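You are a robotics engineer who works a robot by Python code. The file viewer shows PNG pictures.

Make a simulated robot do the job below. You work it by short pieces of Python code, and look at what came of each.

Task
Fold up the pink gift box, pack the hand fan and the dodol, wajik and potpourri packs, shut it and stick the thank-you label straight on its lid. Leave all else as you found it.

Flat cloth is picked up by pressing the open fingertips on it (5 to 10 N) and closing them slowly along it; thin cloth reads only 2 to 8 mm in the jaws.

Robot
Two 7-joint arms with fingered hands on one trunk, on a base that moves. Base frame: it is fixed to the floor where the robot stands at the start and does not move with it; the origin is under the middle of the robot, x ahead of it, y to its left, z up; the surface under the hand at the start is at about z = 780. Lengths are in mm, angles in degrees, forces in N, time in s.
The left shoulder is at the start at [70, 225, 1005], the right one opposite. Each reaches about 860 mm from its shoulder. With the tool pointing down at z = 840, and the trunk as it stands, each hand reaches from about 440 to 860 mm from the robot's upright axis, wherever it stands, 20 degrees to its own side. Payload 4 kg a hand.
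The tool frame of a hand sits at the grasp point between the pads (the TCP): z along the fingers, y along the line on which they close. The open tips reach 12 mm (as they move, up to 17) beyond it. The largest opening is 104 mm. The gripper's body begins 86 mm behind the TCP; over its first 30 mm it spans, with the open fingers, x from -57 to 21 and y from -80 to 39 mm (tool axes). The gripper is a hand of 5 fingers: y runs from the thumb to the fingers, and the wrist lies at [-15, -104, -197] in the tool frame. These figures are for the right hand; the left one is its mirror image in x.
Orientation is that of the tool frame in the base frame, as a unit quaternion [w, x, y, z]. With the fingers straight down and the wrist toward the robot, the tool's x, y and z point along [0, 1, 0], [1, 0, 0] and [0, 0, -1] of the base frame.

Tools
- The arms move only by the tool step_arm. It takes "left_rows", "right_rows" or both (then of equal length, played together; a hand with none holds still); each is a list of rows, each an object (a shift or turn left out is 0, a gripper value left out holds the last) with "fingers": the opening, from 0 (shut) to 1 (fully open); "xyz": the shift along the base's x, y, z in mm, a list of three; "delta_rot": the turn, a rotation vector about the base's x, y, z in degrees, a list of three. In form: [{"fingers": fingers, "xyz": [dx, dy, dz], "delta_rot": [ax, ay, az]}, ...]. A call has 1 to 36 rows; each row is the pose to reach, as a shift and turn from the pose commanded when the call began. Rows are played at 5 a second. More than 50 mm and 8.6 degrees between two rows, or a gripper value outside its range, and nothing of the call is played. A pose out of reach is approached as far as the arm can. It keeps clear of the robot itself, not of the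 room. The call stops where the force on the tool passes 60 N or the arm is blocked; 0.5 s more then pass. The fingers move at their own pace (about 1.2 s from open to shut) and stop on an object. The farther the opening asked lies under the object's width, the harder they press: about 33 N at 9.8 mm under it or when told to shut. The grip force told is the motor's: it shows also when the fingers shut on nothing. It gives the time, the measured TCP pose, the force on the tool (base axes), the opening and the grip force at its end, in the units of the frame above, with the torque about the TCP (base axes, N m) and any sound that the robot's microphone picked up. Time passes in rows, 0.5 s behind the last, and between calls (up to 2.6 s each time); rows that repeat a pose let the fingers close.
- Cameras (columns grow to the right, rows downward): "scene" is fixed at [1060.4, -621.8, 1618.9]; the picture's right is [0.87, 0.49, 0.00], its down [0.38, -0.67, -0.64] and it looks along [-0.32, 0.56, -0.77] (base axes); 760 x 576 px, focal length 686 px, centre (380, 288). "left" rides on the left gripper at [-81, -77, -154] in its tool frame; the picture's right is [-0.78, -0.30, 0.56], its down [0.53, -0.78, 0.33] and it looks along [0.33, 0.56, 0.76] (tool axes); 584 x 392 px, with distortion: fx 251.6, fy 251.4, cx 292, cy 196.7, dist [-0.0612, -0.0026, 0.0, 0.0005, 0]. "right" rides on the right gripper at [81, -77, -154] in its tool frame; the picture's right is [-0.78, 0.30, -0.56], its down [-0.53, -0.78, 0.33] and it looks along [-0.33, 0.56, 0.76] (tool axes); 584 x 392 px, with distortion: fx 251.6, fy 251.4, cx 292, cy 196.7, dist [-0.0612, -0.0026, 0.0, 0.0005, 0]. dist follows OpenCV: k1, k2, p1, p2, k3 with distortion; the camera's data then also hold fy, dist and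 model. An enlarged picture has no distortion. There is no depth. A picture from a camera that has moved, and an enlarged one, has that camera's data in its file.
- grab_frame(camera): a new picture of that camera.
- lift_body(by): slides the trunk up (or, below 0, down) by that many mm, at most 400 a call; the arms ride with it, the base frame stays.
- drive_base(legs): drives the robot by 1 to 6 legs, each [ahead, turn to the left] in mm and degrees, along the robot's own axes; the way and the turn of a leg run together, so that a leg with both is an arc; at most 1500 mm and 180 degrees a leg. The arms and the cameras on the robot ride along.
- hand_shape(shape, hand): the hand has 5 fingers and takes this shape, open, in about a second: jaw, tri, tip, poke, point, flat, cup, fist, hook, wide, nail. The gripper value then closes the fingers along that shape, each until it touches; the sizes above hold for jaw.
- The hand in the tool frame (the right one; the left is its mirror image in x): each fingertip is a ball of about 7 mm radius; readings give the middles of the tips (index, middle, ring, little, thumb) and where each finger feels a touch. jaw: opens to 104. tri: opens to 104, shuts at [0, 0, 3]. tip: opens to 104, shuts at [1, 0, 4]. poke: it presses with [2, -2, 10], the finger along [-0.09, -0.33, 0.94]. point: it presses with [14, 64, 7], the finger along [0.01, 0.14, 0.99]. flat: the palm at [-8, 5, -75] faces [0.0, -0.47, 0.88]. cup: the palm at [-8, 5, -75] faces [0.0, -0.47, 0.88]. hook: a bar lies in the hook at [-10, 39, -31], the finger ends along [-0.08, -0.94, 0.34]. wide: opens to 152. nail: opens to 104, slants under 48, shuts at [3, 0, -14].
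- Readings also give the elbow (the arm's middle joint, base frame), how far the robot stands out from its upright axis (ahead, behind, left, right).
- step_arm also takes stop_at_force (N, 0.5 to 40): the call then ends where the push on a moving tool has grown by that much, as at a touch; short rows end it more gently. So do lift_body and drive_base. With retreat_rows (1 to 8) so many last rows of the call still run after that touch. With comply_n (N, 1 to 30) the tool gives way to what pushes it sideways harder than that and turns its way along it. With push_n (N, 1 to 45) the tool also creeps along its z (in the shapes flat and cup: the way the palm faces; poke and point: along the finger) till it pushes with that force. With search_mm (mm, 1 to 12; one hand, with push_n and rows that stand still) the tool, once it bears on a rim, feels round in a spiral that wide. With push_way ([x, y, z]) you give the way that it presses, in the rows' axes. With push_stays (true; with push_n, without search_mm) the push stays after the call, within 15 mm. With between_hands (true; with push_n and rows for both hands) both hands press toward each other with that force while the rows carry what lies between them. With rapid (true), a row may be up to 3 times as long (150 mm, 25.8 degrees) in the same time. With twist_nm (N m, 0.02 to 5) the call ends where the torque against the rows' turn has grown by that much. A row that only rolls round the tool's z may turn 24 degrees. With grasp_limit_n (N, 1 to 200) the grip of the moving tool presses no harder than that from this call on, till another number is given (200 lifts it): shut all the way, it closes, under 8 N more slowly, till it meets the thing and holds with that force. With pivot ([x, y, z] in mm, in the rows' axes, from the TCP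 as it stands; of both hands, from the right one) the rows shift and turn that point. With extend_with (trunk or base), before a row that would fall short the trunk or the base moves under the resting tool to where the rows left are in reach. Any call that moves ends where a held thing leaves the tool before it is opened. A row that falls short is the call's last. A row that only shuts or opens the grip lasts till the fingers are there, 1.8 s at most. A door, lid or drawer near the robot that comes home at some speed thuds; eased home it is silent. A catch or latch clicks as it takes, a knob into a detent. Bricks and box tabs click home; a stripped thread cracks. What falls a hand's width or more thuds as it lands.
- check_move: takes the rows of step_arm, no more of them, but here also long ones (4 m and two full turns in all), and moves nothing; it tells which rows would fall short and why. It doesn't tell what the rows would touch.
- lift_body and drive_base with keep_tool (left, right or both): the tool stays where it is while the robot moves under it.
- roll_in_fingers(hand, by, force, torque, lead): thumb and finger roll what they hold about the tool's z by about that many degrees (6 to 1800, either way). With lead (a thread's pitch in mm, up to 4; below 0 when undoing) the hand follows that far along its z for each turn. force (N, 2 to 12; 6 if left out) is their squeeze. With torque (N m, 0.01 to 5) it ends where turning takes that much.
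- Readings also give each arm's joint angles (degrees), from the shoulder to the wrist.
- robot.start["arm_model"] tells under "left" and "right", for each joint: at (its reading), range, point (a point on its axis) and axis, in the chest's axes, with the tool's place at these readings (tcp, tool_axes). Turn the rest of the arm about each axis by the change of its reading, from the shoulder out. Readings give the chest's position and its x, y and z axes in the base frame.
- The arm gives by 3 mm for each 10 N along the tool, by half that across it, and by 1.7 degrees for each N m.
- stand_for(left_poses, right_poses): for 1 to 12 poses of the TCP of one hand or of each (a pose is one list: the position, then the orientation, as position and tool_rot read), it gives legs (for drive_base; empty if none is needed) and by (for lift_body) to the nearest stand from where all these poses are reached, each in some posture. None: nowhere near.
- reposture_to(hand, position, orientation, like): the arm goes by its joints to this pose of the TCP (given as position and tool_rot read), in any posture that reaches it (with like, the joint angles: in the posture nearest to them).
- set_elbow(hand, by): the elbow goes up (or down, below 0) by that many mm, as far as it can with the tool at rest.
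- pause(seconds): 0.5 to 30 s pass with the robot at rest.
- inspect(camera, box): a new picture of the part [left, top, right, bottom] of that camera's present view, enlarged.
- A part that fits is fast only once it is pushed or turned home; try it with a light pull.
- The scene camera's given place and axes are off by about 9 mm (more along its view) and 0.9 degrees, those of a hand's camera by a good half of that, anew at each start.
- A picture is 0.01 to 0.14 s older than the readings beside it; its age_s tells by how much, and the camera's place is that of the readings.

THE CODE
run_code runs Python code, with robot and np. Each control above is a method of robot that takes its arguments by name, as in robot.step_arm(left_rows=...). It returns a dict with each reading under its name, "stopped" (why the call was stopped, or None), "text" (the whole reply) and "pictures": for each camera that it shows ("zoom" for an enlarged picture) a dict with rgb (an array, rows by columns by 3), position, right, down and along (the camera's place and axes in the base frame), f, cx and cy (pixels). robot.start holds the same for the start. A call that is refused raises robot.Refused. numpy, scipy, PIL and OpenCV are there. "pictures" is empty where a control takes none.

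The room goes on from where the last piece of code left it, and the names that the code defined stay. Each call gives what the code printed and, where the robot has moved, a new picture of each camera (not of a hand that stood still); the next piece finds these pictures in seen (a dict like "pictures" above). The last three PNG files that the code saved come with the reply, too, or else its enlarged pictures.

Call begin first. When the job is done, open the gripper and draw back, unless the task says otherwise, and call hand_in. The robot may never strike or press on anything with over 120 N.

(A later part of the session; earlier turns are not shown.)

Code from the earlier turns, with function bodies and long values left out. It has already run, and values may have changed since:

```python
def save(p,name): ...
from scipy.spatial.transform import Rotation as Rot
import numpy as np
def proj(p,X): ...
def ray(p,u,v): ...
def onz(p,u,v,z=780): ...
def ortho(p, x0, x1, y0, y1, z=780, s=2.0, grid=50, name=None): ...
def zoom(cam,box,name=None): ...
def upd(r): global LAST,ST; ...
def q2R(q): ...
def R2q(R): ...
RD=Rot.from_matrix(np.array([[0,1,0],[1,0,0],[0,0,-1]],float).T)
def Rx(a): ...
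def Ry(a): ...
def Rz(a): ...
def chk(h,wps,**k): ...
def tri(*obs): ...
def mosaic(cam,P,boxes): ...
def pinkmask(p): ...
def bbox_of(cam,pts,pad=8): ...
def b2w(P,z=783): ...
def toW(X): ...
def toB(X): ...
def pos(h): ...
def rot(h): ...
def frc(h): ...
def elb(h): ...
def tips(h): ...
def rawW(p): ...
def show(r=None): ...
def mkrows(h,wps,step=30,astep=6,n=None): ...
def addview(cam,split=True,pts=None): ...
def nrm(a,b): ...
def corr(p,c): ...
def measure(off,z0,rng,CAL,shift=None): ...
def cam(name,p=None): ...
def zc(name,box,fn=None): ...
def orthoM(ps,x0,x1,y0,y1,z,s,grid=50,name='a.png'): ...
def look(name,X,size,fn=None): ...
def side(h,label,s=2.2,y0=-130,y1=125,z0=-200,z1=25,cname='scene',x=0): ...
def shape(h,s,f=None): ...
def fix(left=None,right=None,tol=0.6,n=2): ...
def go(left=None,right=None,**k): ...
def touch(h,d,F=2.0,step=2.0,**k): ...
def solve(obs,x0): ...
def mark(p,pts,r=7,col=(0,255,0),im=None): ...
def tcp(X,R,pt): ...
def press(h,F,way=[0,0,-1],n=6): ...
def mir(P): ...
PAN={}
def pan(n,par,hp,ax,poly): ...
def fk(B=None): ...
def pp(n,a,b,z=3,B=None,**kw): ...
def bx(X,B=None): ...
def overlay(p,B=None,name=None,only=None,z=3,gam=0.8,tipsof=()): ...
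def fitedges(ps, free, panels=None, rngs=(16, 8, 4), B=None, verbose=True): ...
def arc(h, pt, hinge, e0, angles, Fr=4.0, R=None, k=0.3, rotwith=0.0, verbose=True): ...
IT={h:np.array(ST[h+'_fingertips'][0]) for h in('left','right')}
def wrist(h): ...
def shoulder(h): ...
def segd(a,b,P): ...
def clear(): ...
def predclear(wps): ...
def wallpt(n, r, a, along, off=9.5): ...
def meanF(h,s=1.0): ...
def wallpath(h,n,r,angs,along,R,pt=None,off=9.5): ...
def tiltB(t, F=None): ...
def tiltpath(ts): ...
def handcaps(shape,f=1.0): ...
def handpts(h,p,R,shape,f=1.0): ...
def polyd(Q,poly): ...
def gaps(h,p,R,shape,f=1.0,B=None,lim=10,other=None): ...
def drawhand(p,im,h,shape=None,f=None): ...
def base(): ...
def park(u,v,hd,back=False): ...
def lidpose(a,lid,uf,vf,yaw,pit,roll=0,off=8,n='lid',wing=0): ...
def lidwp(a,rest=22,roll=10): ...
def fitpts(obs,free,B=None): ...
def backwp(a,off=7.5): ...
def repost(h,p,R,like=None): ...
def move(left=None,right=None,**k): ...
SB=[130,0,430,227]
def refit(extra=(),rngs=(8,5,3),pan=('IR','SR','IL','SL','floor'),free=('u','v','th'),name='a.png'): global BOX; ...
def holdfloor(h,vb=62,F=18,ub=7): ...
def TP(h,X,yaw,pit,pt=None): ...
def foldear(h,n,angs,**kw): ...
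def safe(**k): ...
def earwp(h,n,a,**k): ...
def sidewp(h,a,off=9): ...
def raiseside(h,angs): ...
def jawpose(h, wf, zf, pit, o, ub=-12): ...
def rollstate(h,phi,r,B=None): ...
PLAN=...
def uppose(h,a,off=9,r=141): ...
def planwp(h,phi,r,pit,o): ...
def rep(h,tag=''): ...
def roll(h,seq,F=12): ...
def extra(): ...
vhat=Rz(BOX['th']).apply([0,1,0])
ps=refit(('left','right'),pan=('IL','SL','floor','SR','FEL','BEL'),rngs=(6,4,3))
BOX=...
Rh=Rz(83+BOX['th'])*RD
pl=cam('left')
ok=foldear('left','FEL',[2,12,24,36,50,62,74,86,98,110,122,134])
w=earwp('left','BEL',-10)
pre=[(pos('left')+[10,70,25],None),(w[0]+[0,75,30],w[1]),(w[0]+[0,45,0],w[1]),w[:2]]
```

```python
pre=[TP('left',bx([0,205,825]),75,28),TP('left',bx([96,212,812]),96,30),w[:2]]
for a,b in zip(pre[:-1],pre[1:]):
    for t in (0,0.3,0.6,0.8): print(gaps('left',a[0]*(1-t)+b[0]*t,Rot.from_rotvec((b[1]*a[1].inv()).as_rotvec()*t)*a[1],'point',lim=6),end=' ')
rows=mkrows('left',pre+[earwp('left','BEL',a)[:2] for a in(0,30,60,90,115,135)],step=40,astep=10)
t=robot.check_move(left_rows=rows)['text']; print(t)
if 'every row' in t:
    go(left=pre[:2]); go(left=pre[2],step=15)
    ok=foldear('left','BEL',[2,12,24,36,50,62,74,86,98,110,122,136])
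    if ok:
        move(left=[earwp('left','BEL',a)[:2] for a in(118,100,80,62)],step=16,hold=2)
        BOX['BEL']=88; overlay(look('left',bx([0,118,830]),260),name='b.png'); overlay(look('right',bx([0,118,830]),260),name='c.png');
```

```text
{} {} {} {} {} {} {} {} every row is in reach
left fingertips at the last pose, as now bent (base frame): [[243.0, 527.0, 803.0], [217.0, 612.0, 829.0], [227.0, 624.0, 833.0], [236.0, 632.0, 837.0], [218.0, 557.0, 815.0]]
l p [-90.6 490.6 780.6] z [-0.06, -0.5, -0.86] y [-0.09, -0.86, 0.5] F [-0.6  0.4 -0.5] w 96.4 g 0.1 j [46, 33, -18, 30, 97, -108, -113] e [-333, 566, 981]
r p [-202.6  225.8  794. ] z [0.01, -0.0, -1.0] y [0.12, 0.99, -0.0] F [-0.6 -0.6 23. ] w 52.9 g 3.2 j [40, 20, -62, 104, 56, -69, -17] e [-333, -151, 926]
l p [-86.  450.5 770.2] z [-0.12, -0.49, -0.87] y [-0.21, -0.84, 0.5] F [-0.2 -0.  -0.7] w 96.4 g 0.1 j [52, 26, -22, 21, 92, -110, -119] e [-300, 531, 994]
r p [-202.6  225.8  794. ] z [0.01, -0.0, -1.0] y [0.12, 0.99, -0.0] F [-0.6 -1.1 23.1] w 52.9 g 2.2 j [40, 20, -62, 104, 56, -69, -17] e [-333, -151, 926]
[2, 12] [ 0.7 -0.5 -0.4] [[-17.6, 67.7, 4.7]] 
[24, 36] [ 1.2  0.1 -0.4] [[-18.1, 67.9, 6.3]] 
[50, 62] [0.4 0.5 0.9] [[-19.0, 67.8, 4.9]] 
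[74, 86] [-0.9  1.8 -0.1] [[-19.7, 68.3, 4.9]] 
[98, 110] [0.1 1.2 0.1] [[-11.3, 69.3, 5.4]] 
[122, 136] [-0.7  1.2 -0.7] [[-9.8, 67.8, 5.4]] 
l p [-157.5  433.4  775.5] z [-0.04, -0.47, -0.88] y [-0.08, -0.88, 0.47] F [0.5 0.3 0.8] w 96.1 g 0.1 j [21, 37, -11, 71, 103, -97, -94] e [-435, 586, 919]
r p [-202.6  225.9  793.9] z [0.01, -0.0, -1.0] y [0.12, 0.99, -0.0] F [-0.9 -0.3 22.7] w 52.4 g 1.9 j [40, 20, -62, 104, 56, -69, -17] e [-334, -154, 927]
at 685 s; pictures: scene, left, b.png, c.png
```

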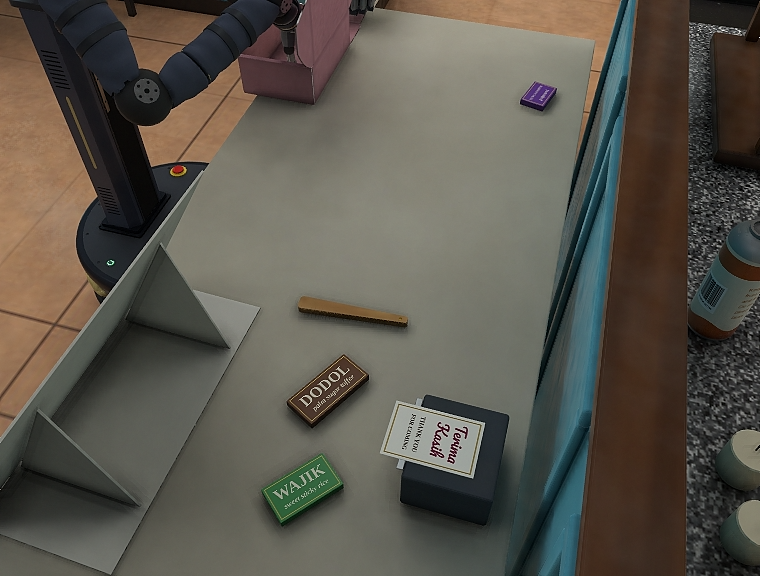

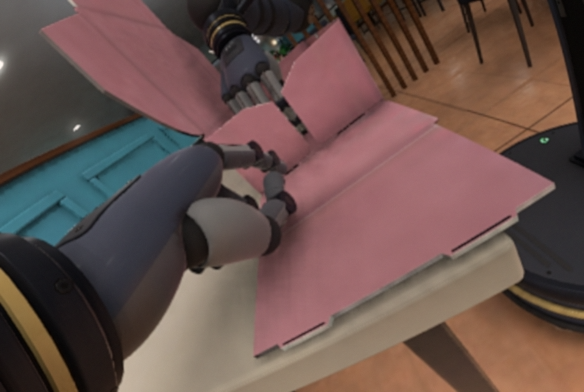

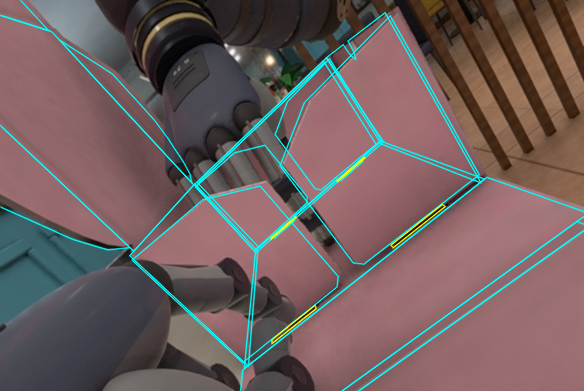

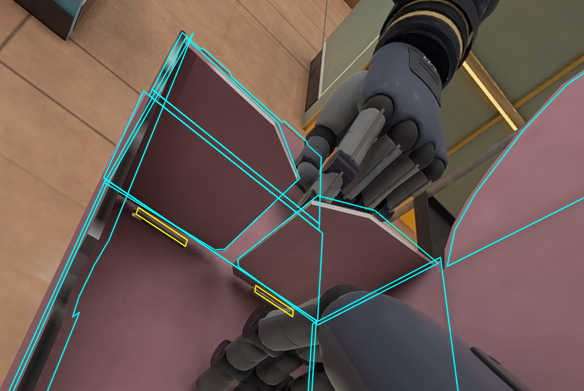

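```python
safe(right=(pos('right')+[0,0,10],None))
print(gaps('right',bx([5,-42,794]),Rh,'jaw',0.5,lim=10))
go(right=[(bx([5,-42,802]),Rh)])
touch('right',[0,0,-15],F=3,step=1.5); press('right',25)
w=sidewp('left',-11)
pre=[(pos('left')+[0,60,40],None),TP('left',[-260,500,870],65,25),TP('left',[-330,470,830],45,38),(w[0]+[-45,0,0],w[1])]
print([gaps('left',*q,'point',lim=8) for q in pre[1:]])
t=robot.check_move(left_rows=mkrows('left',pre+[w[:2]]+[sidewp('left',a)[:2] for a in(0,20,45,70,90)],step=45,astep=12))['text']; print(t)
if 'every row' in t:
    go(left=pre); go(left=w[:2],step=12)
    ok=raiseside('left',[-3,6,16,26,38,50,62,72,81,88])
    BOX['SL']=88; overlay(look('left',bx([0,118,850]),300),name='b.png'); overlay(look('right',bx([0,118,850]),300),name='c.png');
```

```text
{'th3-floor': 0, 'idx3-floor': 0, 'mid3-floor': 0, 'th3-table': 3, 'idx3-table': 3, 'mid3-table': 3, 'ring3-floor': 4, 'ring3-table': 6}
STOPPED: stopped in row 2 (right hand): the held thing left the tool; the commanded pose is now the measured one
l p [-155.9  435.   772.8] z [-0.04, -0.47, -0.88] y [-0.07, -0.88, 0.47] F [-0.3  0.1 -0.6] w 96.1 g 0.1 j [20, 37, -11, 71, 103, -97, -94] e [-436, 589, 921]
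r p [-201.7  204.2  796.3] z [0.0, -0.01, -1.0] y [0.12, 0.99, -0.01] F [-0.   0.2 -0.1] w 52.4 g 0.0 j [40, 23, -60, 106, 58, -69, -18] e [-340, -174, 930]
Traceback (most recent call last):
  File "code93", line 4, in <module>
    go(right=[(bx([5,-42,802]),Rh)])
    ~~^^^^^^^^^^^^^^^^^^^^^^^^^^^^^^
  File "code20", line 10, in go
    r=move(left=left,right=right,quiet=True,**k)
  File "code61", line 7, in move
    if r['stopped'] and 'stop_at_force' not in k: show(); raise RuntimeError('unplanned stop: '+r['stopped'])
                                                          ^^^^^^^^^^^^^^^^^^^^^^^^^^^^^^^^^^^^^^^^^^^^^^^^^^^
RuntimeError: unplanned stop: stopped in row 2 (right hand): the held thing left the tool; the commanded pose is now the measured one
at 687 s; pictures: scene, right
```

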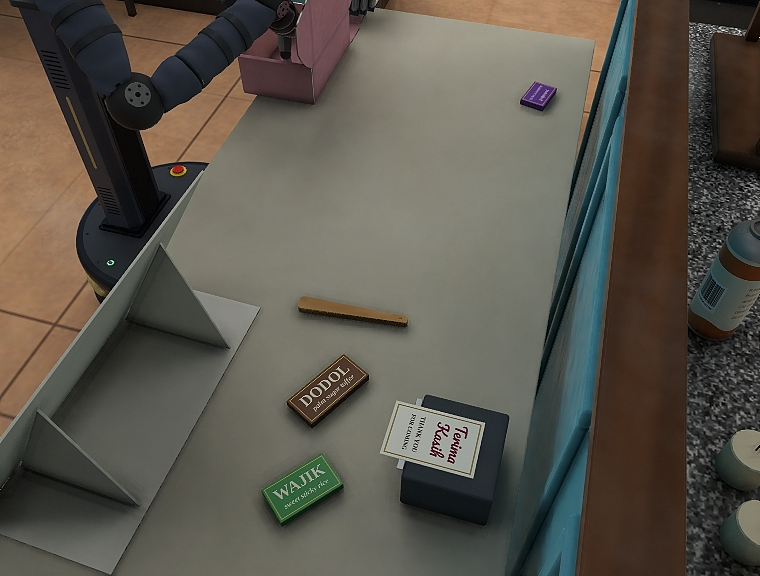

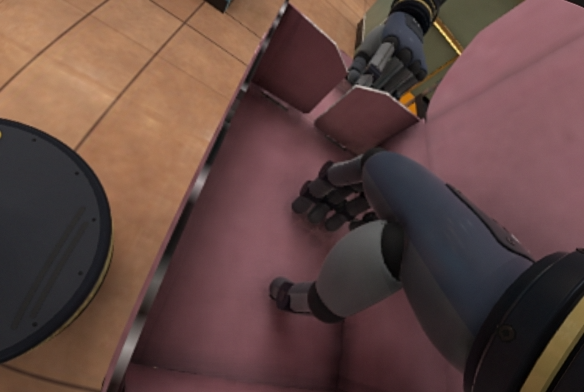

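```python
go(right=[(pos('right')+[0,0,7],None),(bx([5,-42,803]),Rh)])
touch('right',[0,0,-15],F=3,step=1.5); press('right',25)
p=zc('scene',SB); overlay(p,name='a.png')
w=sidewp('left',-11)
pre=[(pos('left')+[0,60,40],None),TP('left',[-260,500,870],65,25),TP('left',[-330,470,830],45,38),(w[0]+[-45,0,0],w[1])]
print([gaps('left',*q,'point',lim=8) for q in pre[1:]])
t=robot.check_move(left_rows=mkrows('left',pre+[w[:2]]+[sidewp('left',a)[:2] for a in(0,20,45,70,90)],step=45,astep=12))['text']; print(t)
```

```text
l p [-157.7  433.6  773.8] z [-0.04, -0.47, -0.88] y [-0.07, -0.88, 0.47] F [ 0.2  0.3 -0.1] w 96.1 g 0.1 j [20, 37, -11, 71, 103, -97, -94] e [-436, 589, 921]
r p [-200.9  184.5  804.3] z [0.0, -0.0, -1.0] y [0.12, 0.99, -0.0] F [ 0.4 -0.3  0.5] w 52.0 g 0.0 j [40, 26, -59, 109, 60, -70, -19] e [-345, -190, 934]
STOPPED: stopped in row 8 (right hand): the force on the tool changed by as much as was asked; the commanded pose now lies on the row's line, as far along as the tool got
l p [-157.8  433.4  773.8] z [-0.04, -0.47, -0.88] y [-0.07, -0.88, 0.47] F [-0.1  0.  -0.8] w 96.1 g 0.1 j [20, 37, -11, 71, 103, -97, -94] e [-436, 589, 921]
r p [-201.5  183.9  795.7] z [0.0, -0.0, -1.0] y [0.12, 0.99, -0.0] F [-1.1  0.3  1.2] w 51.7 g 0.1 j [39, 26, -60, 108, 60, -69, -20] e [-347, -192, 932]
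l p [-157.8  432.6  774.7] z [-0.04, -0.47, -0.88] y [-0.07, -0.88, 0.47] F [-0.4  0.6  0.4] w 96.1 g 0.0 j [20, 37, -11, 71, 103, -97, -94] e [-436, 589, 921]
r p [-200.7  186.3  794.4] z [0.0, 0.0, -1.0] y [0.11, 0.99, 0.0] F [-1.4 -1.6 26.2] w 52.8 g 0.1 j [39, 26, -60, 107, 60, -68, -21] e [-343, -188, 933]
[{}, {}, {}]
every row is in reach
left fingertips at the last pose, as now bent (base frame): [[154.0, 554.0, 850.0], [84.0, 615.0, 844.0], [85.0, 631.0, 847.0], [88.0, 643.0, 850.0], [116.0, 568.0, 847.0]]
at 693 s; pictures: scene, right, a.png
```

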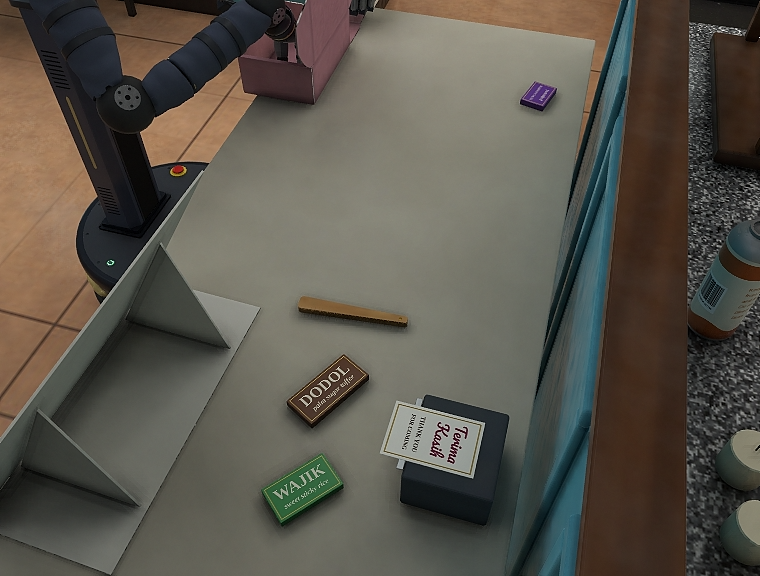

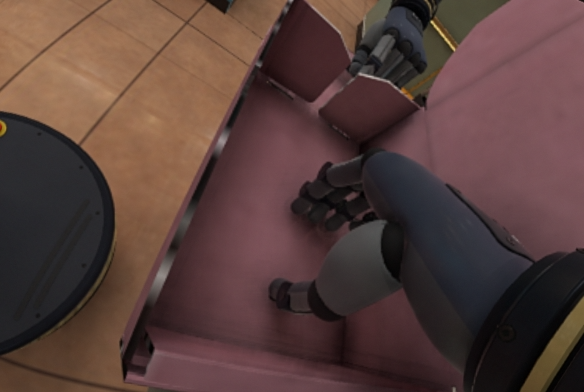

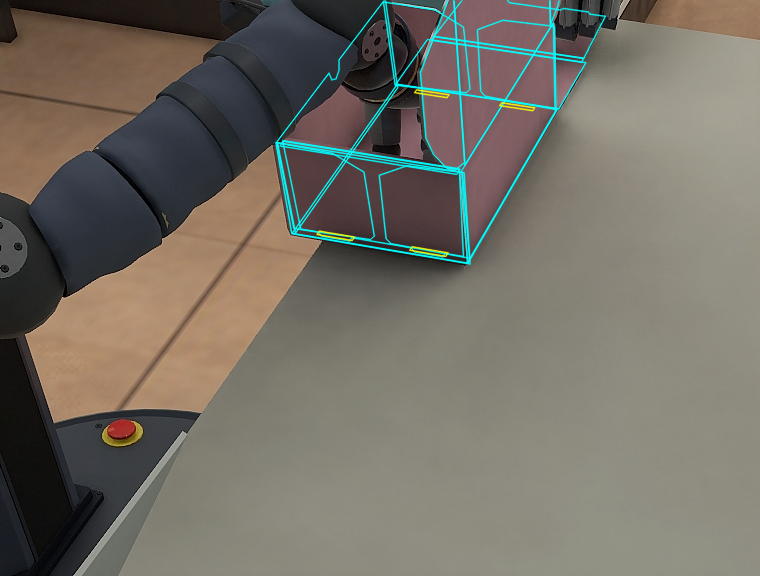

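```python
go(left=pre); go(left=w[:2],step=12)
ok=raiseside('left',[-3,6,16,26,38,50,62,72,81,88])
BOX['SL']=88; overlay(look('right',bx([0,118,850]),300),name='b.png')
if ok:
    move(left=[sidewp('left',a)[:2] for a in (75,60,48,38)],step=16,quiet=True)
    move(left=[(pos('left')+[-20,70,0],None),TP('left',[-270,560,900],55,28)])
    BOX['SL']=50; overlay(cam('left'),name='c.png')
    shape('left','jaw',70/104)
    w=uppose('left',48,22); pre=[(w[0]+[0,35,10],w[1]),w]
    full=pre+[uppose('left',a) for a in (60,75,90)]+[planwp('left',*q) for q in PLAN[1:]]
    chk('left',full)
```

```text
l p [-344.1  435.4  707.6] z [0.78, -0.25, -0.57] y [0.55, -0.16, 0.82] F [-0.4  0.4  1. ] w 96.1 g 0.2 j [-44, -4, 26, 100, 134, -57, -130] e [-766, 377, 914]
r p [-200.2  185.2  794.3] z [0.0, 0.0, -1.0] y [0.12, 0.99, 0.0] F [ 0.6 -1.6 23.3] w 52.6 g 0.0 j [39, 26, -60, 107, 60, -68, -21] e [-346, -190, 930]
l p [-299.5  433.9  709.1] z [0.78, -0.25, -0.58] y [0.55, -0.17, 0.82] F [0.  0.5 0.3] w 96.1 g 0.1 j [-40, 1, 21, 100, 136, -49, -129] e [-744, 405, 898]
r p [-200.4  184.8  794.5] z [0.01, 0.0, -1.0] y [0.12, 0.99, 0.01] F [-1.3 -3.9 24.4] w 51.0 g 0.1 j [39, 26, -60, 108, 60, -68, -21] e [-346, -188, 932]
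[-3, 6] [-1.4  0.  -0.7] [[-14.2, 66.4, -24.5]] 
[16, 26] [ 0.1  1.2 -1.2] [[-14.6, 64.2, -29.4]] 
[38, 50] [-0.2  0.3 -1.3] [[-17.3, 69.2, -2.4]] 
[62, 72] [-0.1  1.7 -1.5] [[-18.6, 67.2, 5.6]] 
[81, 88] [ 0.2  1.3 -0.7] [[-19.5, 69.1, 5.2]] 
l p [-293.   611.7  871.1] z [0.27, -0.38, -0.88] y [0.5, -0.72, 0.47] F [ 0.2 -0.4  1. ] w 0.0 g 0.1 j [-47, 53, 45, 99, 130, -72, -86] e [-674, 662, 1021]
r p [-200.3  184.8  794.5] z [0.01, 0.0, -1.0] y [0.12, 0.99, 0.0] F [ 0.7 -2.1 25.5] w 51.1 g 0.1 j [39, 26, -60, 108, 60, -68, -20] e [-344, -185, 930]
every row is in reach
left fingertips at the last pose, as now bent (base frame): [[201.0, 507.0, 813.0], [217.0, 511.0, 813.0], [233.0, 514.0, 817.0], [248.0, 517.0, 830.0], [186.0, 590.0, 814.0]]
at 717 s; pictures: scene, left, b.png, c.png
```

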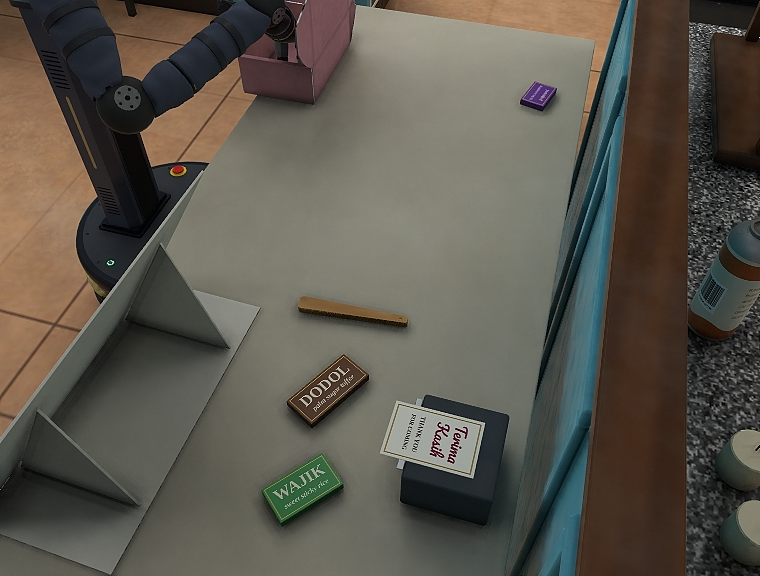

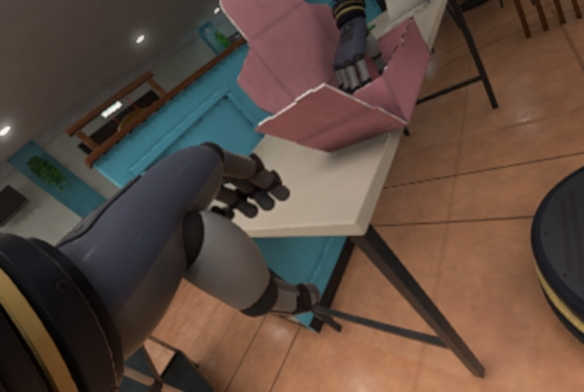

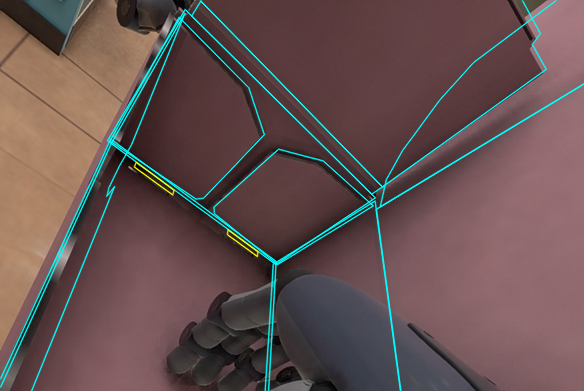

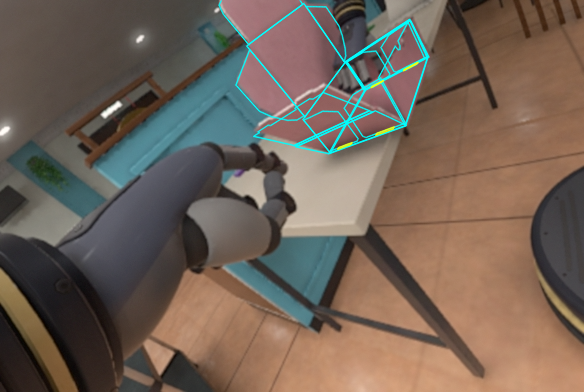

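```python
import inspect as _insp
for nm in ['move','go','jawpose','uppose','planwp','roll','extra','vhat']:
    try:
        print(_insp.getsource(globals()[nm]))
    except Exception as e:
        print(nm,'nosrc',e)
print(BOX)
show()
print(pre)
look('scene',bx([0,0,40]),500,'a.png')
```

```text
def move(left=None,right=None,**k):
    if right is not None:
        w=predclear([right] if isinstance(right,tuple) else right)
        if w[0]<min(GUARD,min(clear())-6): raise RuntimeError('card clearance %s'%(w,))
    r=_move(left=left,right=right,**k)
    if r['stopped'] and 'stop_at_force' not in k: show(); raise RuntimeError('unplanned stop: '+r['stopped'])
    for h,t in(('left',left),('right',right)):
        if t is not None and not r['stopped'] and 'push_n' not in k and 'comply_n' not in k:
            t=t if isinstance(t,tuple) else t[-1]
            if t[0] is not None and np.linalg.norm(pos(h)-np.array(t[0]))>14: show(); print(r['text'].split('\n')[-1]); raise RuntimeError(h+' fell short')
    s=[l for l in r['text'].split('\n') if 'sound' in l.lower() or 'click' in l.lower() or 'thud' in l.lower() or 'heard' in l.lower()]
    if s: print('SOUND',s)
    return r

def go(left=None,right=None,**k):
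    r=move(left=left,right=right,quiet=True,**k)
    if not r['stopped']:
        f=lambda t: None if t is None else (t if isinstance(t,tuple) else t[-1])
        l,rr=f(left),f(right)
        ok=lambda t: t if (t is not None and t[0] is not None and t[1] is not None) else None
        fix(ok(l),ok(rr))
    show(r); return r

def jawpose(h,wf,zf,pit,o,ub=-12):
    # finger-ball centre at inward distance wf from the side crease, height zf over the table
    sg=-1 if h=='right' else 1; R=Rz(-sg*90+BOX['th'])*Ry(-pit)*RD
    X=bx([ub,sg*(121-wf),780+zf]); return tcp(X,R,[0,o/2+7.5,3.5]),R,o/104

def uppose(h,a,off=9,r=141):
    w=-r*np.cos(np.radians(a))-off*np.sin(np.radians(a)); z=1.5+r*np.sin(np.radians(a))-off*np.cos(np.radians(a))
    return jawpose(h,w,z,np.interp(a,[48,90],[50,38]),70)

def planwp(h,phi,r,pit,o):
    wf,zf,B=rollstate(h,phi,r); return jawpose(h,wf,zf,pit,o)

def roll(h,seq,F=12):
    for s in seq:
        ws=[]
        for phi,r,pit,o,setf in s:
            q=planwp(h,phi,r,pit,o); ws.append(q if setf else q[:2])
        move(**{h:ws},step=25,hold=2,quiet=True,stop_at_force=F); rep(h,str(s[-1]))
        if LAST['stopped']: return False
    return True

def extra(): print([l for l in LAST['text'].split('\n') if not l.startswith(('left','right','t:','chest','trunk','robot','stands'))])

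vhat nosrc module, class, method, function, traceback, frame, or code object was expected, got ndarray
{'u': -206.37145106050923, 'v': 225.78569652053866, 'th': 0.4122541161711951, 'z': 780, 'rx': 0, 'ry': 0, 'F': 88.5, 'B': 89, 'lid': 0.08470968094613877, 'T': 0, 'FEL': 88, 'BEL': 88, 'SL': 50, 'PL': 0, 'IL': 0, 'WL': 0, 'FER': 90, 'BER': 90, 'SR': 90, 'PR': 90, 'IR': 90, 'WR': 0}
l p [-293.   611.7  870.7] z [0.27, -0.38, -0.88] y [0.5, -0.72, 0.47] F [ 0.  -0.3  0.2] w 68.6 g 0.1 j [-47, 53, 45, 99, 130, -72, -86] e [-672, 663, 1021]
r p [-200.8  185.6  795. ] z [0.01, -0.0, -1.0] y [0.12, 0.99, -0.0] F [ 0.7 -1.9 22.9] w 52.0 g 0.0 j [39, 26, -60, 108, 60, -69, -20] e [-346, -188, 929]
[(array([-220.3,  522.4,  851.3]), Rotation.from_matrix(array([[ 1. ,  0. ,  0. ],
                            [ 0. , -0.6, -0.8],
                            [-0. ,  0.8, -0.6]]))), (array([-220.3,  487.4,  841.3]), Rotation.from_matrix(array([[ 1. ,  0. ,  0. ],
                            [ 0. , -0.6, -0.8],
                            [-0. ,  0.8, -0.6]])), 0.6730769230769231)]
at 717 s; pictures: a.png
```

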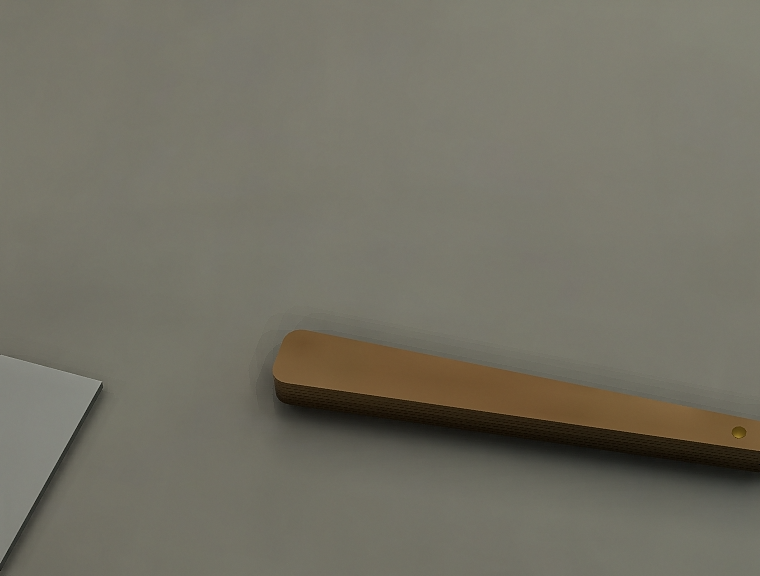

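```python
print(vhat)
p=look('scene',bx([0,0,830]),200,'a.png')
```

```text
[-0.  1.  0.]
at 717 s; pictures: a.png
```

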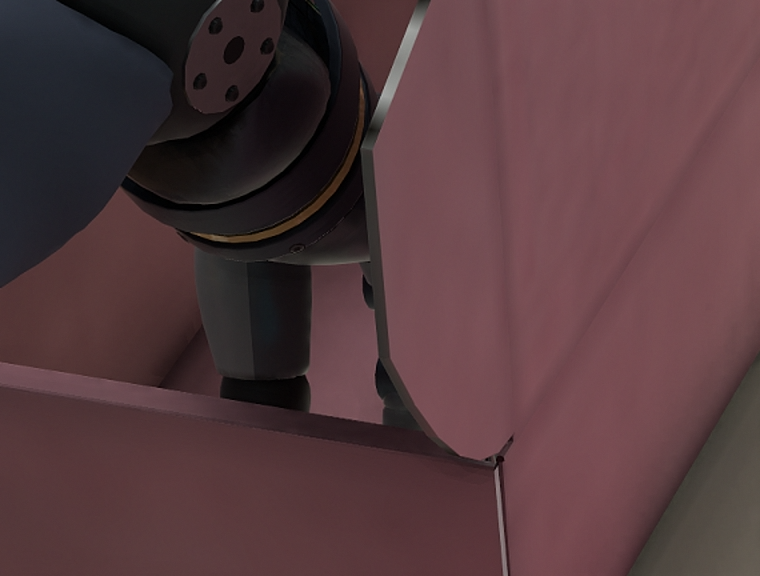

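```python
print({k:(v['par'],v['hp'],v['ax'],v['poly']) for k,v in PAN.items()})
p=look('scene',bx([0,60,880]),700,'a.png')
p=cam('left'); overlay(p,name='b.png')
```

```text
{'floor': (None, None, None, array([[ -76.3, -121. ],
       [  76.3, -121. ],
       [  76.3,  121. ],
       [ -76.3,  121. ]])), 'F': ('floor', array([-76.3,   0. ,   1.5]), array([0., 1., 0.]), array([[-159.5, -118. ],
       [ -76.3, -118. ],
       [ -76.3,  118. ],
       [-159.5,  118. ],
       [-159.5,   11. ],
       [-152. ,    8. ],
       [-148.5,    0. ],
       [-152. ,   -8. ],
       [-159.5,  -11. ]])), 'B': ('floor', array([76.3,  0. ,  1.5]), array([ 0., -1.,  0.]), array([[  76.3, -118. ],
       [ 159.5, -118. ],
       [ 159.5,  118. ],
       [  76.3,  118. ]])), 'lid': ('B', array([159.5,   0. ,   1.5]), array([ 0., -1.,  0.]), array([[ 159.5, -110. ],
       [ 308.5, -110. ],
       [ 308.5,  110. ],
       [ 159.5,  110. ]])), 'T': ('lid', array([308.5,   0. ,   1.5]), array([ 0., -1.,  0.]), array([[ 308.5, -104.4],
       [ 365. , -104.4],
       [ 379. ,  -98.5],
       [ 385. ,  -84. ],
       [ 385. ,   84. ],
       [ 379. ,   98.5],
       [ 365. ,  104.4],
       [ 308.5,  104.4]])), 'FEL': ('F', array([  0. , 118. ,   1.5]), array([1., 0., 0.]), array([[-157.3,  118. ],
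       [ -79.5,  118. ],
       [ -79.5,  185.5],
       [ -83.5,  189.4],
       [-141.5,  189.4],
       [-154.5,  165. ]])), 'BEL': ('B', array([  0. , 118. ,   1.5]), array([1., 0., 0.]), array([[ 79.5, 118. ],
       [157.3, 118. ],
       [154.5, 165. ],
       [141.5, 189.4],
       [ 83.5, 189.4],
       [ 79.5, 185.5]])), 'SL': ('floor', array([  0. , 121. ,   1.5]), array([1., 0., 0.]), array([[-77.5, 121. ],
       [ 77.5, 121. ],
       [ 77.5, 204. ],
       [-77.5, 204. ]])), 'PL': ('SL', array([  0. , 204. ,   1.5]), array([1., 0., 0.]), array([[-73.5, 204. ],
       [ 73.5, 204. ],
       [ 73.5, 211. ],
       [-73.5, 211. ]])), 'IL': ('PL', array([  0. , 211. ,   1.5]), array([1., 0., 0.]), array([[-73.5, 211. ],
       [ 73.5, 211. ],
       [ 70.7, 291. ],
       [ 55. , 291. ],
       [ 53. , 294.5],
       [ 28. , 294.5],
       [ 26. , 291. ],
       [-26. , 291. ],
       [-28. , 294.5],
       [-53. , 294.5],
       [-55. , 291. ],
       [-70.7, 291. ]])), 'WL': ('lid', array([  0. , 110. ,   1.5]), array([1., 0., 0.]), array([[162. , 110. ],
       [301.5, 110. ],
       [275.5, 182.8],
       [225. , 182.8],
       [205. , 171. ],
       [180. , 148. ],
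       [168. , 131. ]])), 'FER': ('F', array([   0. , -118. ,    1.5]), array([-1.,  0.,  0.]), array([[-154.5, -165. ],
       [-141.5, -189.4],
       [ -83.5, -189.4],
       [ -79.5, -185.5],
       [ -79.5, -118. ],
       [-157.3, -118. ]])), 'BER': ('B', array([   0. , -118. ,    1.5]), array([-1.,  0.,  0.]), array([[  79.5, -185.5],
       [  83.5, -189.4],
       [ 141.5, -189.4],
       [ 154.5, -165. ],
       [ 157.3, -118. ],
       [  79.5, -118. ]])), 'SR': ('floor', array([   0. , -121. ,    1.5]), array([-1.,  0.,  0.]), array([[ -77.5, -204. ],
       [  77.5, -204. ],
       [  77.5, -121. ],
       [ -77.5, -121. ]])), 'PR': ('SR', array([   0. , -204. ,    1.5]), array([-1.,  0.,  0.]), array([[ -73.5, -211. ],
       [  73.5, -211. ],
       [  73.5, -204. ],
       [ -73.5, -204. ]])), 'IR': ('PR', array([   0. , -211. ,    1.5]), array([-1.,  0.,  0.]), array([[ -70.7, -291. ],
       [ -55. , -291. ],
       [ -53. , -294.5],
       [ -28. , -294.5],
       [ -26. , -291. ],
       [  26. , -291. ],
       [  28. , -294.5],
       [  53. , -294.5],
       [  55. , -291. ],
       [  70.7, -291. ],
       [  73.5, -211. ],
       [ -73.5, -211. ]])), 'WR': ('lid', array([   0. , -110. ,    1.5]), array([-1.,  0.,  0.]), array([[ 168. , -131. ],
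       [ 180. , -148. ],
       [ 205. , -171. ],
       [ 225. , -182.8],
       [ 275.5, -182.8],
       [ 301.5, -110. ],
       [ 162. , -110. ]]))}
at 717 s; pictures: a.png, b.png
```

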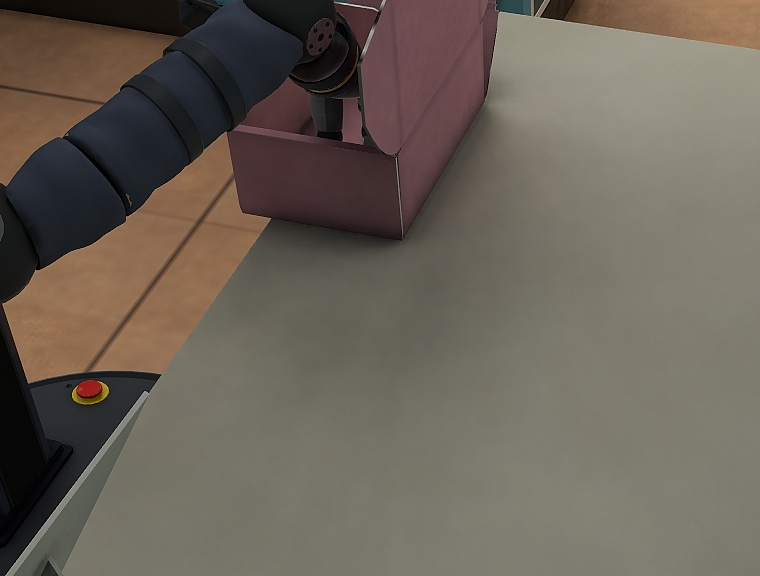

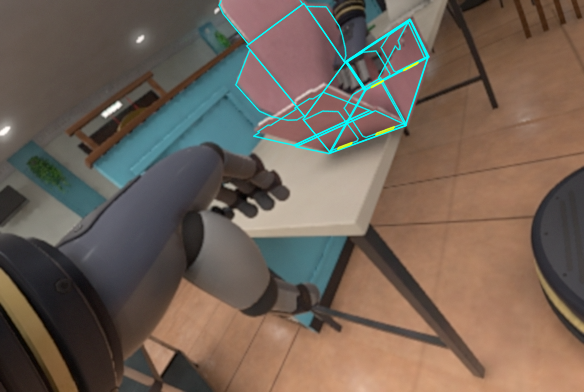

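```python
go(left=[(pre[0][0],pre[0][1])]); go(left=w[:2])
p=cam('left'); overlay(p,{**BOX,'SL':55},name='a.png',tipsof=['left'])
ok=True
for grp in [(52,60,68),(76,84,90)]:
    move(left=[uppose('left',a)[:2] for a in grp],step=10,hold=1,stop_at_force=8,quiet=True); rep('left',str(grp))
    if LAST['stopped']: ok=False; break
p=cam('left'); overlay(p,{**BOX,'SL':90},name='b.png',tipsof=['left'])
show()
```

```text
l p [-222.6  522.1  850. ] z [0.0, -0.77, -0.64] y [0.0, -0.64, 0.77] F [ 0.3 -0.6  0.4] w 68.6 g 0.0 j [9, 52, -6, 68, 138, -103, -100] e [-496, 651, 960]
r p [-200.9  186.2  795. ] z [0.01, -0.0, -1.0] y [0.12, 0.99, -0.0] F [ 0.2  0.6 24.9] w 53.3 g 0.1 j [39, 26, -60, 108, 60, -69, -20] e [-346, -188, 929]
l p [-219.5  486.8  841.6] z [0.01, -0.77, -0.64] y [0.01, -0.64, 0.77] F [-0.   0.4  0.9] w 68.6 g 0.2 j [6, 50, -7, 73, 137, -98, -100] e [-502, 643, 952]
r p [-201.2  185.5  794.7] z [0.01, 0.0, -1.0] y [0.12, 0.99, 0.0] F [ 0.8 -0.7 24.2] w 52.0 g 0.0 j [39, 26, -60, 108, 60, -68, -20] e [-343, -185, 930]
(52, 60, 68) F [-0.4  0.1 -0.1] w 68.6 g 0.0 touch [1] 
(76, 84, 90) F [0.3 0.8 0.5] w 68.9 g 0.1 touch [1] 
l p [-220.5  391.   899.4] z [0.0, -0.62, -0.79] y [0.01, -0.79, 0.62] F [0.3 0.9 0.5] w 68.9 g 0.1 j [6, 55, -9, 102, 128, -77, -80] e [-506, 659, 973]
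r p [-200.4  186.8  793.9] z [0.0, 0.0, -1.0] y [0.12, 0.99, 0.0] F [ 1.8 -0.2 24.6] w 52.5 g 0.1 j [39, 26, -60, 107, 60, -68, -20] e [-344, -187, 933]
at 730 s; pictures: scene, left, a.png, b.png
```

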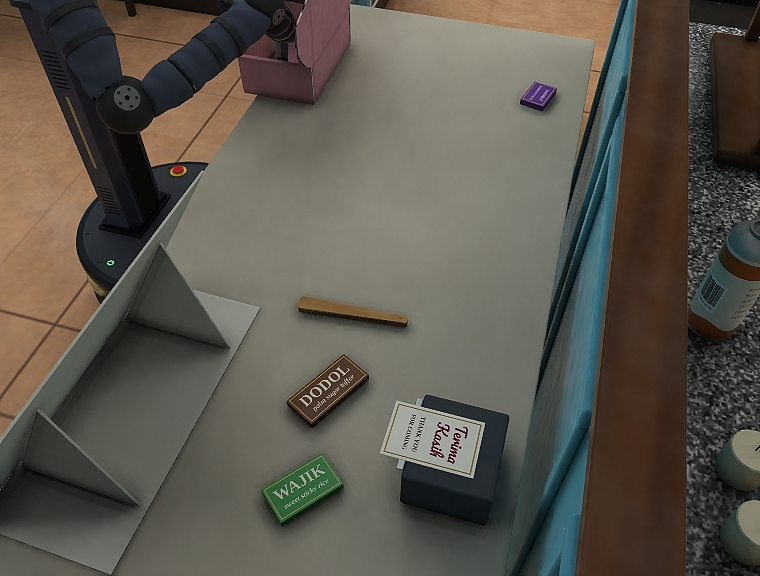

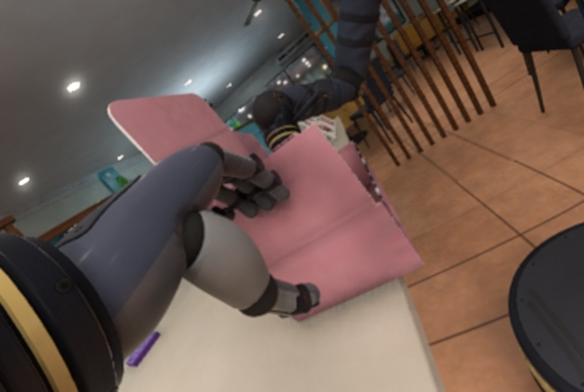

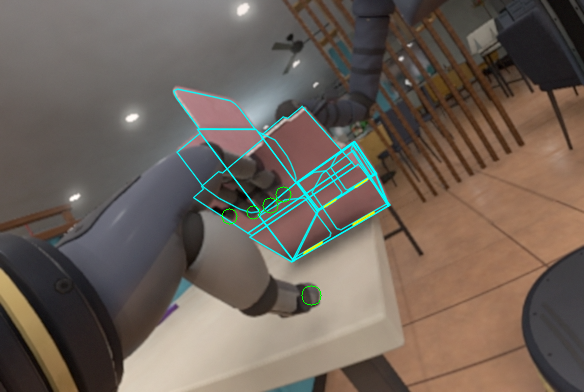

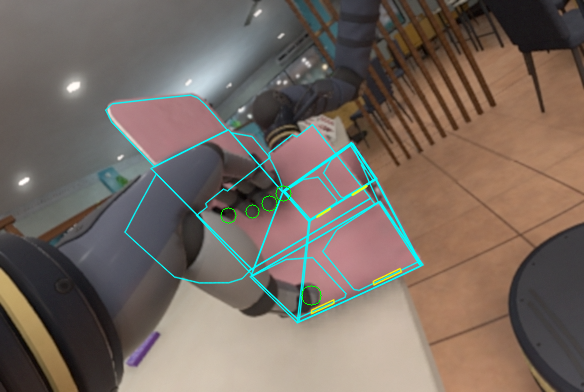

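```python
p=zc('left',[150,60,480,340]); overlay(p,{**BOX,'SL':90},name='a.png',only=['SL','PL','IL'],z=0,tipsof=['left'])
print(tips('left'), bx([0,121,780]))
```

```text
[[-226.   356.   922.4]
 [-209.6  356.1  921.6]
 [-193.1  356.9  924.9]
 [-178.1  365.9  936.7]
 [-221.4  423.4  870.5]] [-207.2  346.8  780. ]
at 730 s; pictures: a.png
```

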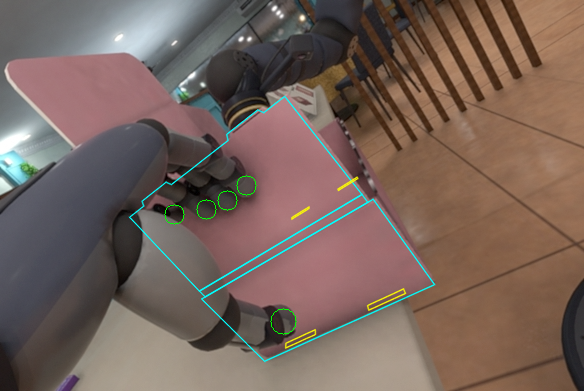

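```python
for grp in [[(10,58,36,70),(20,58,34,70),(33,57,31,70)],[(45,56,28,70),(58,55,26,70),(70,54,24,70)]]:
    move(left=[planwp('left',*q)[:2] for q in grp],step=10,hold=1,stop_at_force=8,quiet=True); rep('left',str(grp[-1]))
    if LAST['stopped']: break
show()
wf,zf,B=rollstate('left',70,54)
p=cam('left'); overlay(p,B,name='a.png',only=['SL','PL','IL'],z=0,tipsof=['left'])
p=cam('right'); overlay(p,B,name='b.png',only=['SL','PL','IL'],z=3,tipsof=['left'])
```

```text
(33, 57, 31, 70) F [ 0.1  2.2 -0.2] w 69.0 g 0.0 touch [0] 
(70, 54, 24, 70) F [0.3 1.8 2.4] w 68.9 g 0.1 touch [1] 
l p [-217.9  334.9  880.8] z [0.01, -0.41, -0.91] y [0.01, -0.91, 0.41] F [0.3 1.8 2.4] w 68.9 g 0.1 j [16, 54, -22, 112, 110, -68, -64] e [-473, 655, 975]
r p [-200.3  187.1  793.9] z [0.01, 0.0, -1.0] y [0.12, 0.99, 0.01] F [ 1.2  0.4 25.1] w 52.0 g 0.0 j [39, 26, -60, 107, 60, -68, -20] e [-346, -187, 932]
at 734 s; pictures: scene, left, a.png, b.png
```

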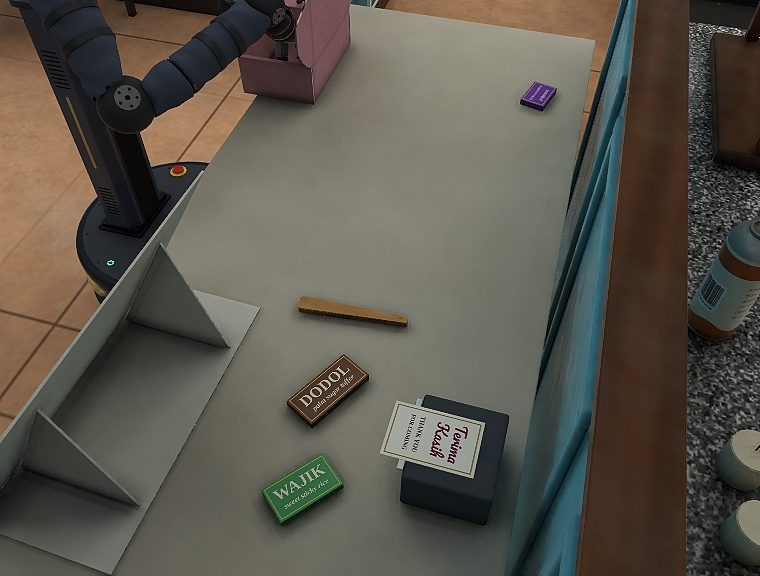

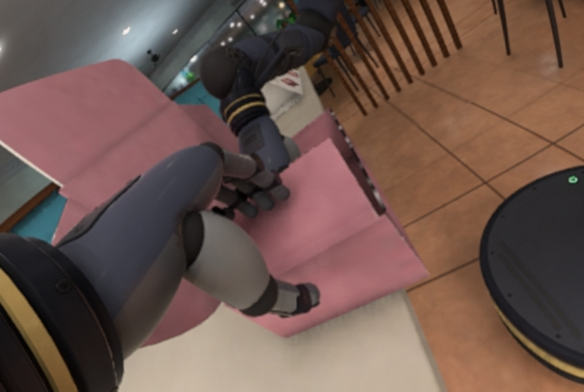

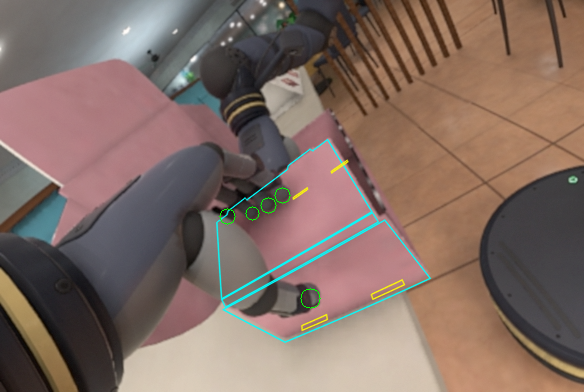

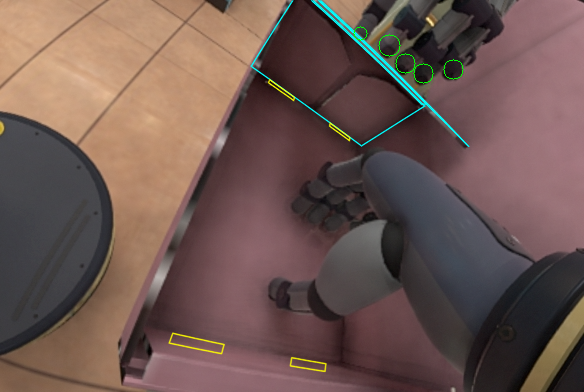

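```python
ok=roll('left',[[(80,53,23,70,None),(90,52,22,70,None)],[(92,52,22,64,1),(95,52,21,59,1)],[(105,52,17,55,1)]])
print(ok)
wf,zf,B=rollstate('left',105,52)
p=cam('right'); overlay(p,B,name='a.png',only=['SL','PL','IL'],z=0,tipsof=['left'])
if ok: ok=roll('left',[[(120,52,12,51,1)],[(135,52,7,45,1)],[(150,52,3,35,1)]])
show()
wf,zf,B=rollstate('left',150,52)
p=cam('right'); overlay(p,B,name='b.png',only=['SL','PL','IL'],z=0,tipsof=['left'])
```

```text
(90, 52, 22, 70, None) F [ 0.5 -1.   1. ] w 68.8 g 0.1 touch [1] 
(95, 52, 21, 59, 1) F [ 0.2 -0.   0.5] w 59.9 g 0.1 touch [1] 
(105, 52, 17, 55, 1) F [0.3 1.3 1.8] w 56.3 g 0.1 touch [1] 
True
(120, 52, 12, 51, 1) F [-1.2  1.1  2.8] w 46.4 g 1.2 touch [0, 1, 4] 
(135, 52, 7, 45, 1) F [ 0.2 -0.5  2.5] w 43.3 g 1.0 touch [0, 1, 2] 
(150, 52, 3, 35, 1) F [ 0.6  1.2 -0.4] w 31.3 g 4.1 touch [0, 1, 4] 
l p [-219.5  332.9  824. ] z [-0.0, -0.05, -1.0] y [0.01, -1.0, 0.05] F [ 0.6  1.2 -0.4] w 31.3 g 4.1 j [25, 51, -36, 115, 86, -73, -49] e [-441, 644, 974]
r p [-199.8  186.4  794.5] z [0.01, 0.0, -1.0] y [0.12, 0.99, 0.0] F [-0.4  1.3 25.2] w 52.2 g 0.1 j [39, 26, -60, 107, 60, -68, -20] e [-343, -183, 935]
at 743 s; pictures: scene, left, a.png, b.png
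```

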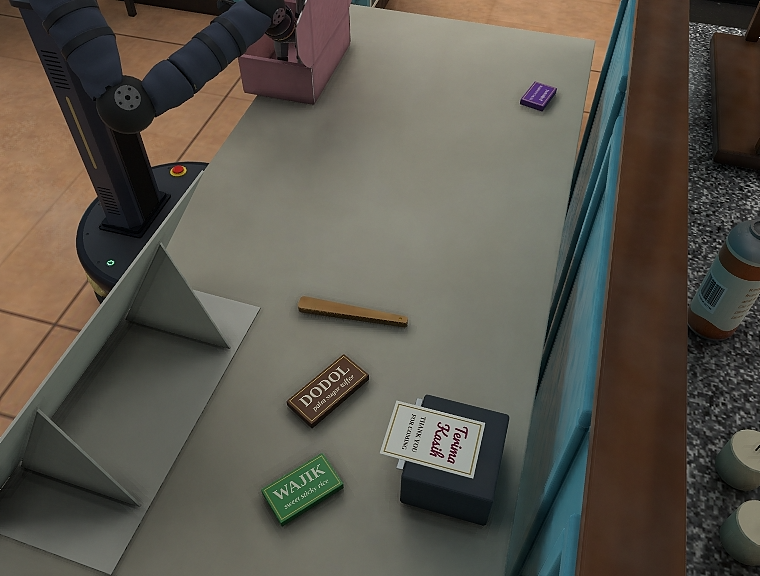

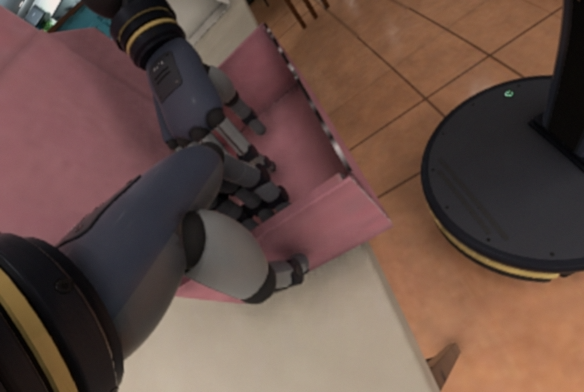

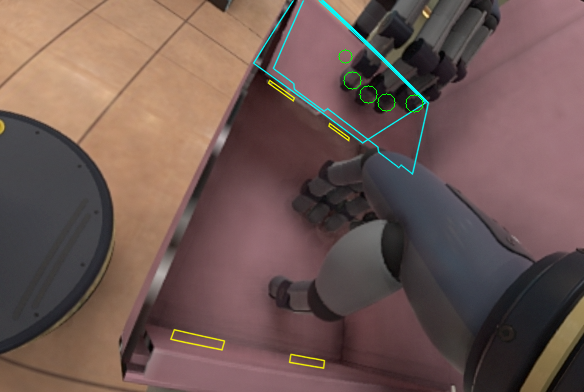

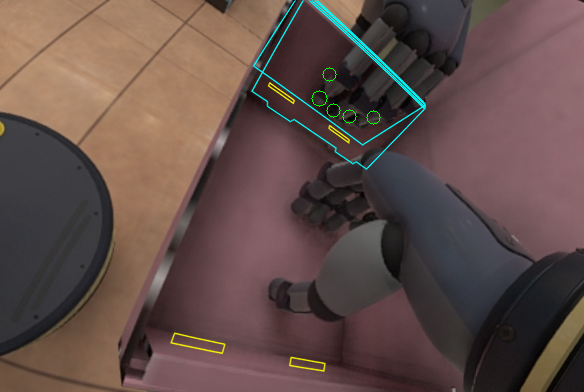

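```python
q=jawpose('left',36,18,0,33)
print(q[0],pos('left'))
move(left=(q[0],q[1],33/104),step=4,hold=2,quiet=True,stop_at_force=14); rep('left','low'); print(tips('left'))
p=zc('right',[220,0,480,200],'a.png')
```

```text
[-219.2  334.7  801.5] [-219.5  332.9  824. ]
low F [ 0.2 -3.3  1.9] w 34.0 g 0.1 touch [0, 1] 
[[-224.6  310.3  798.1]
 [-207.8  310.5  797.9]
 [-191.4  310.7  802.9]
 [-175.5  312.   813.8]
 [-218.7  354.2  800.1]]
at 745 s; pictures: scene, left, a.png
```

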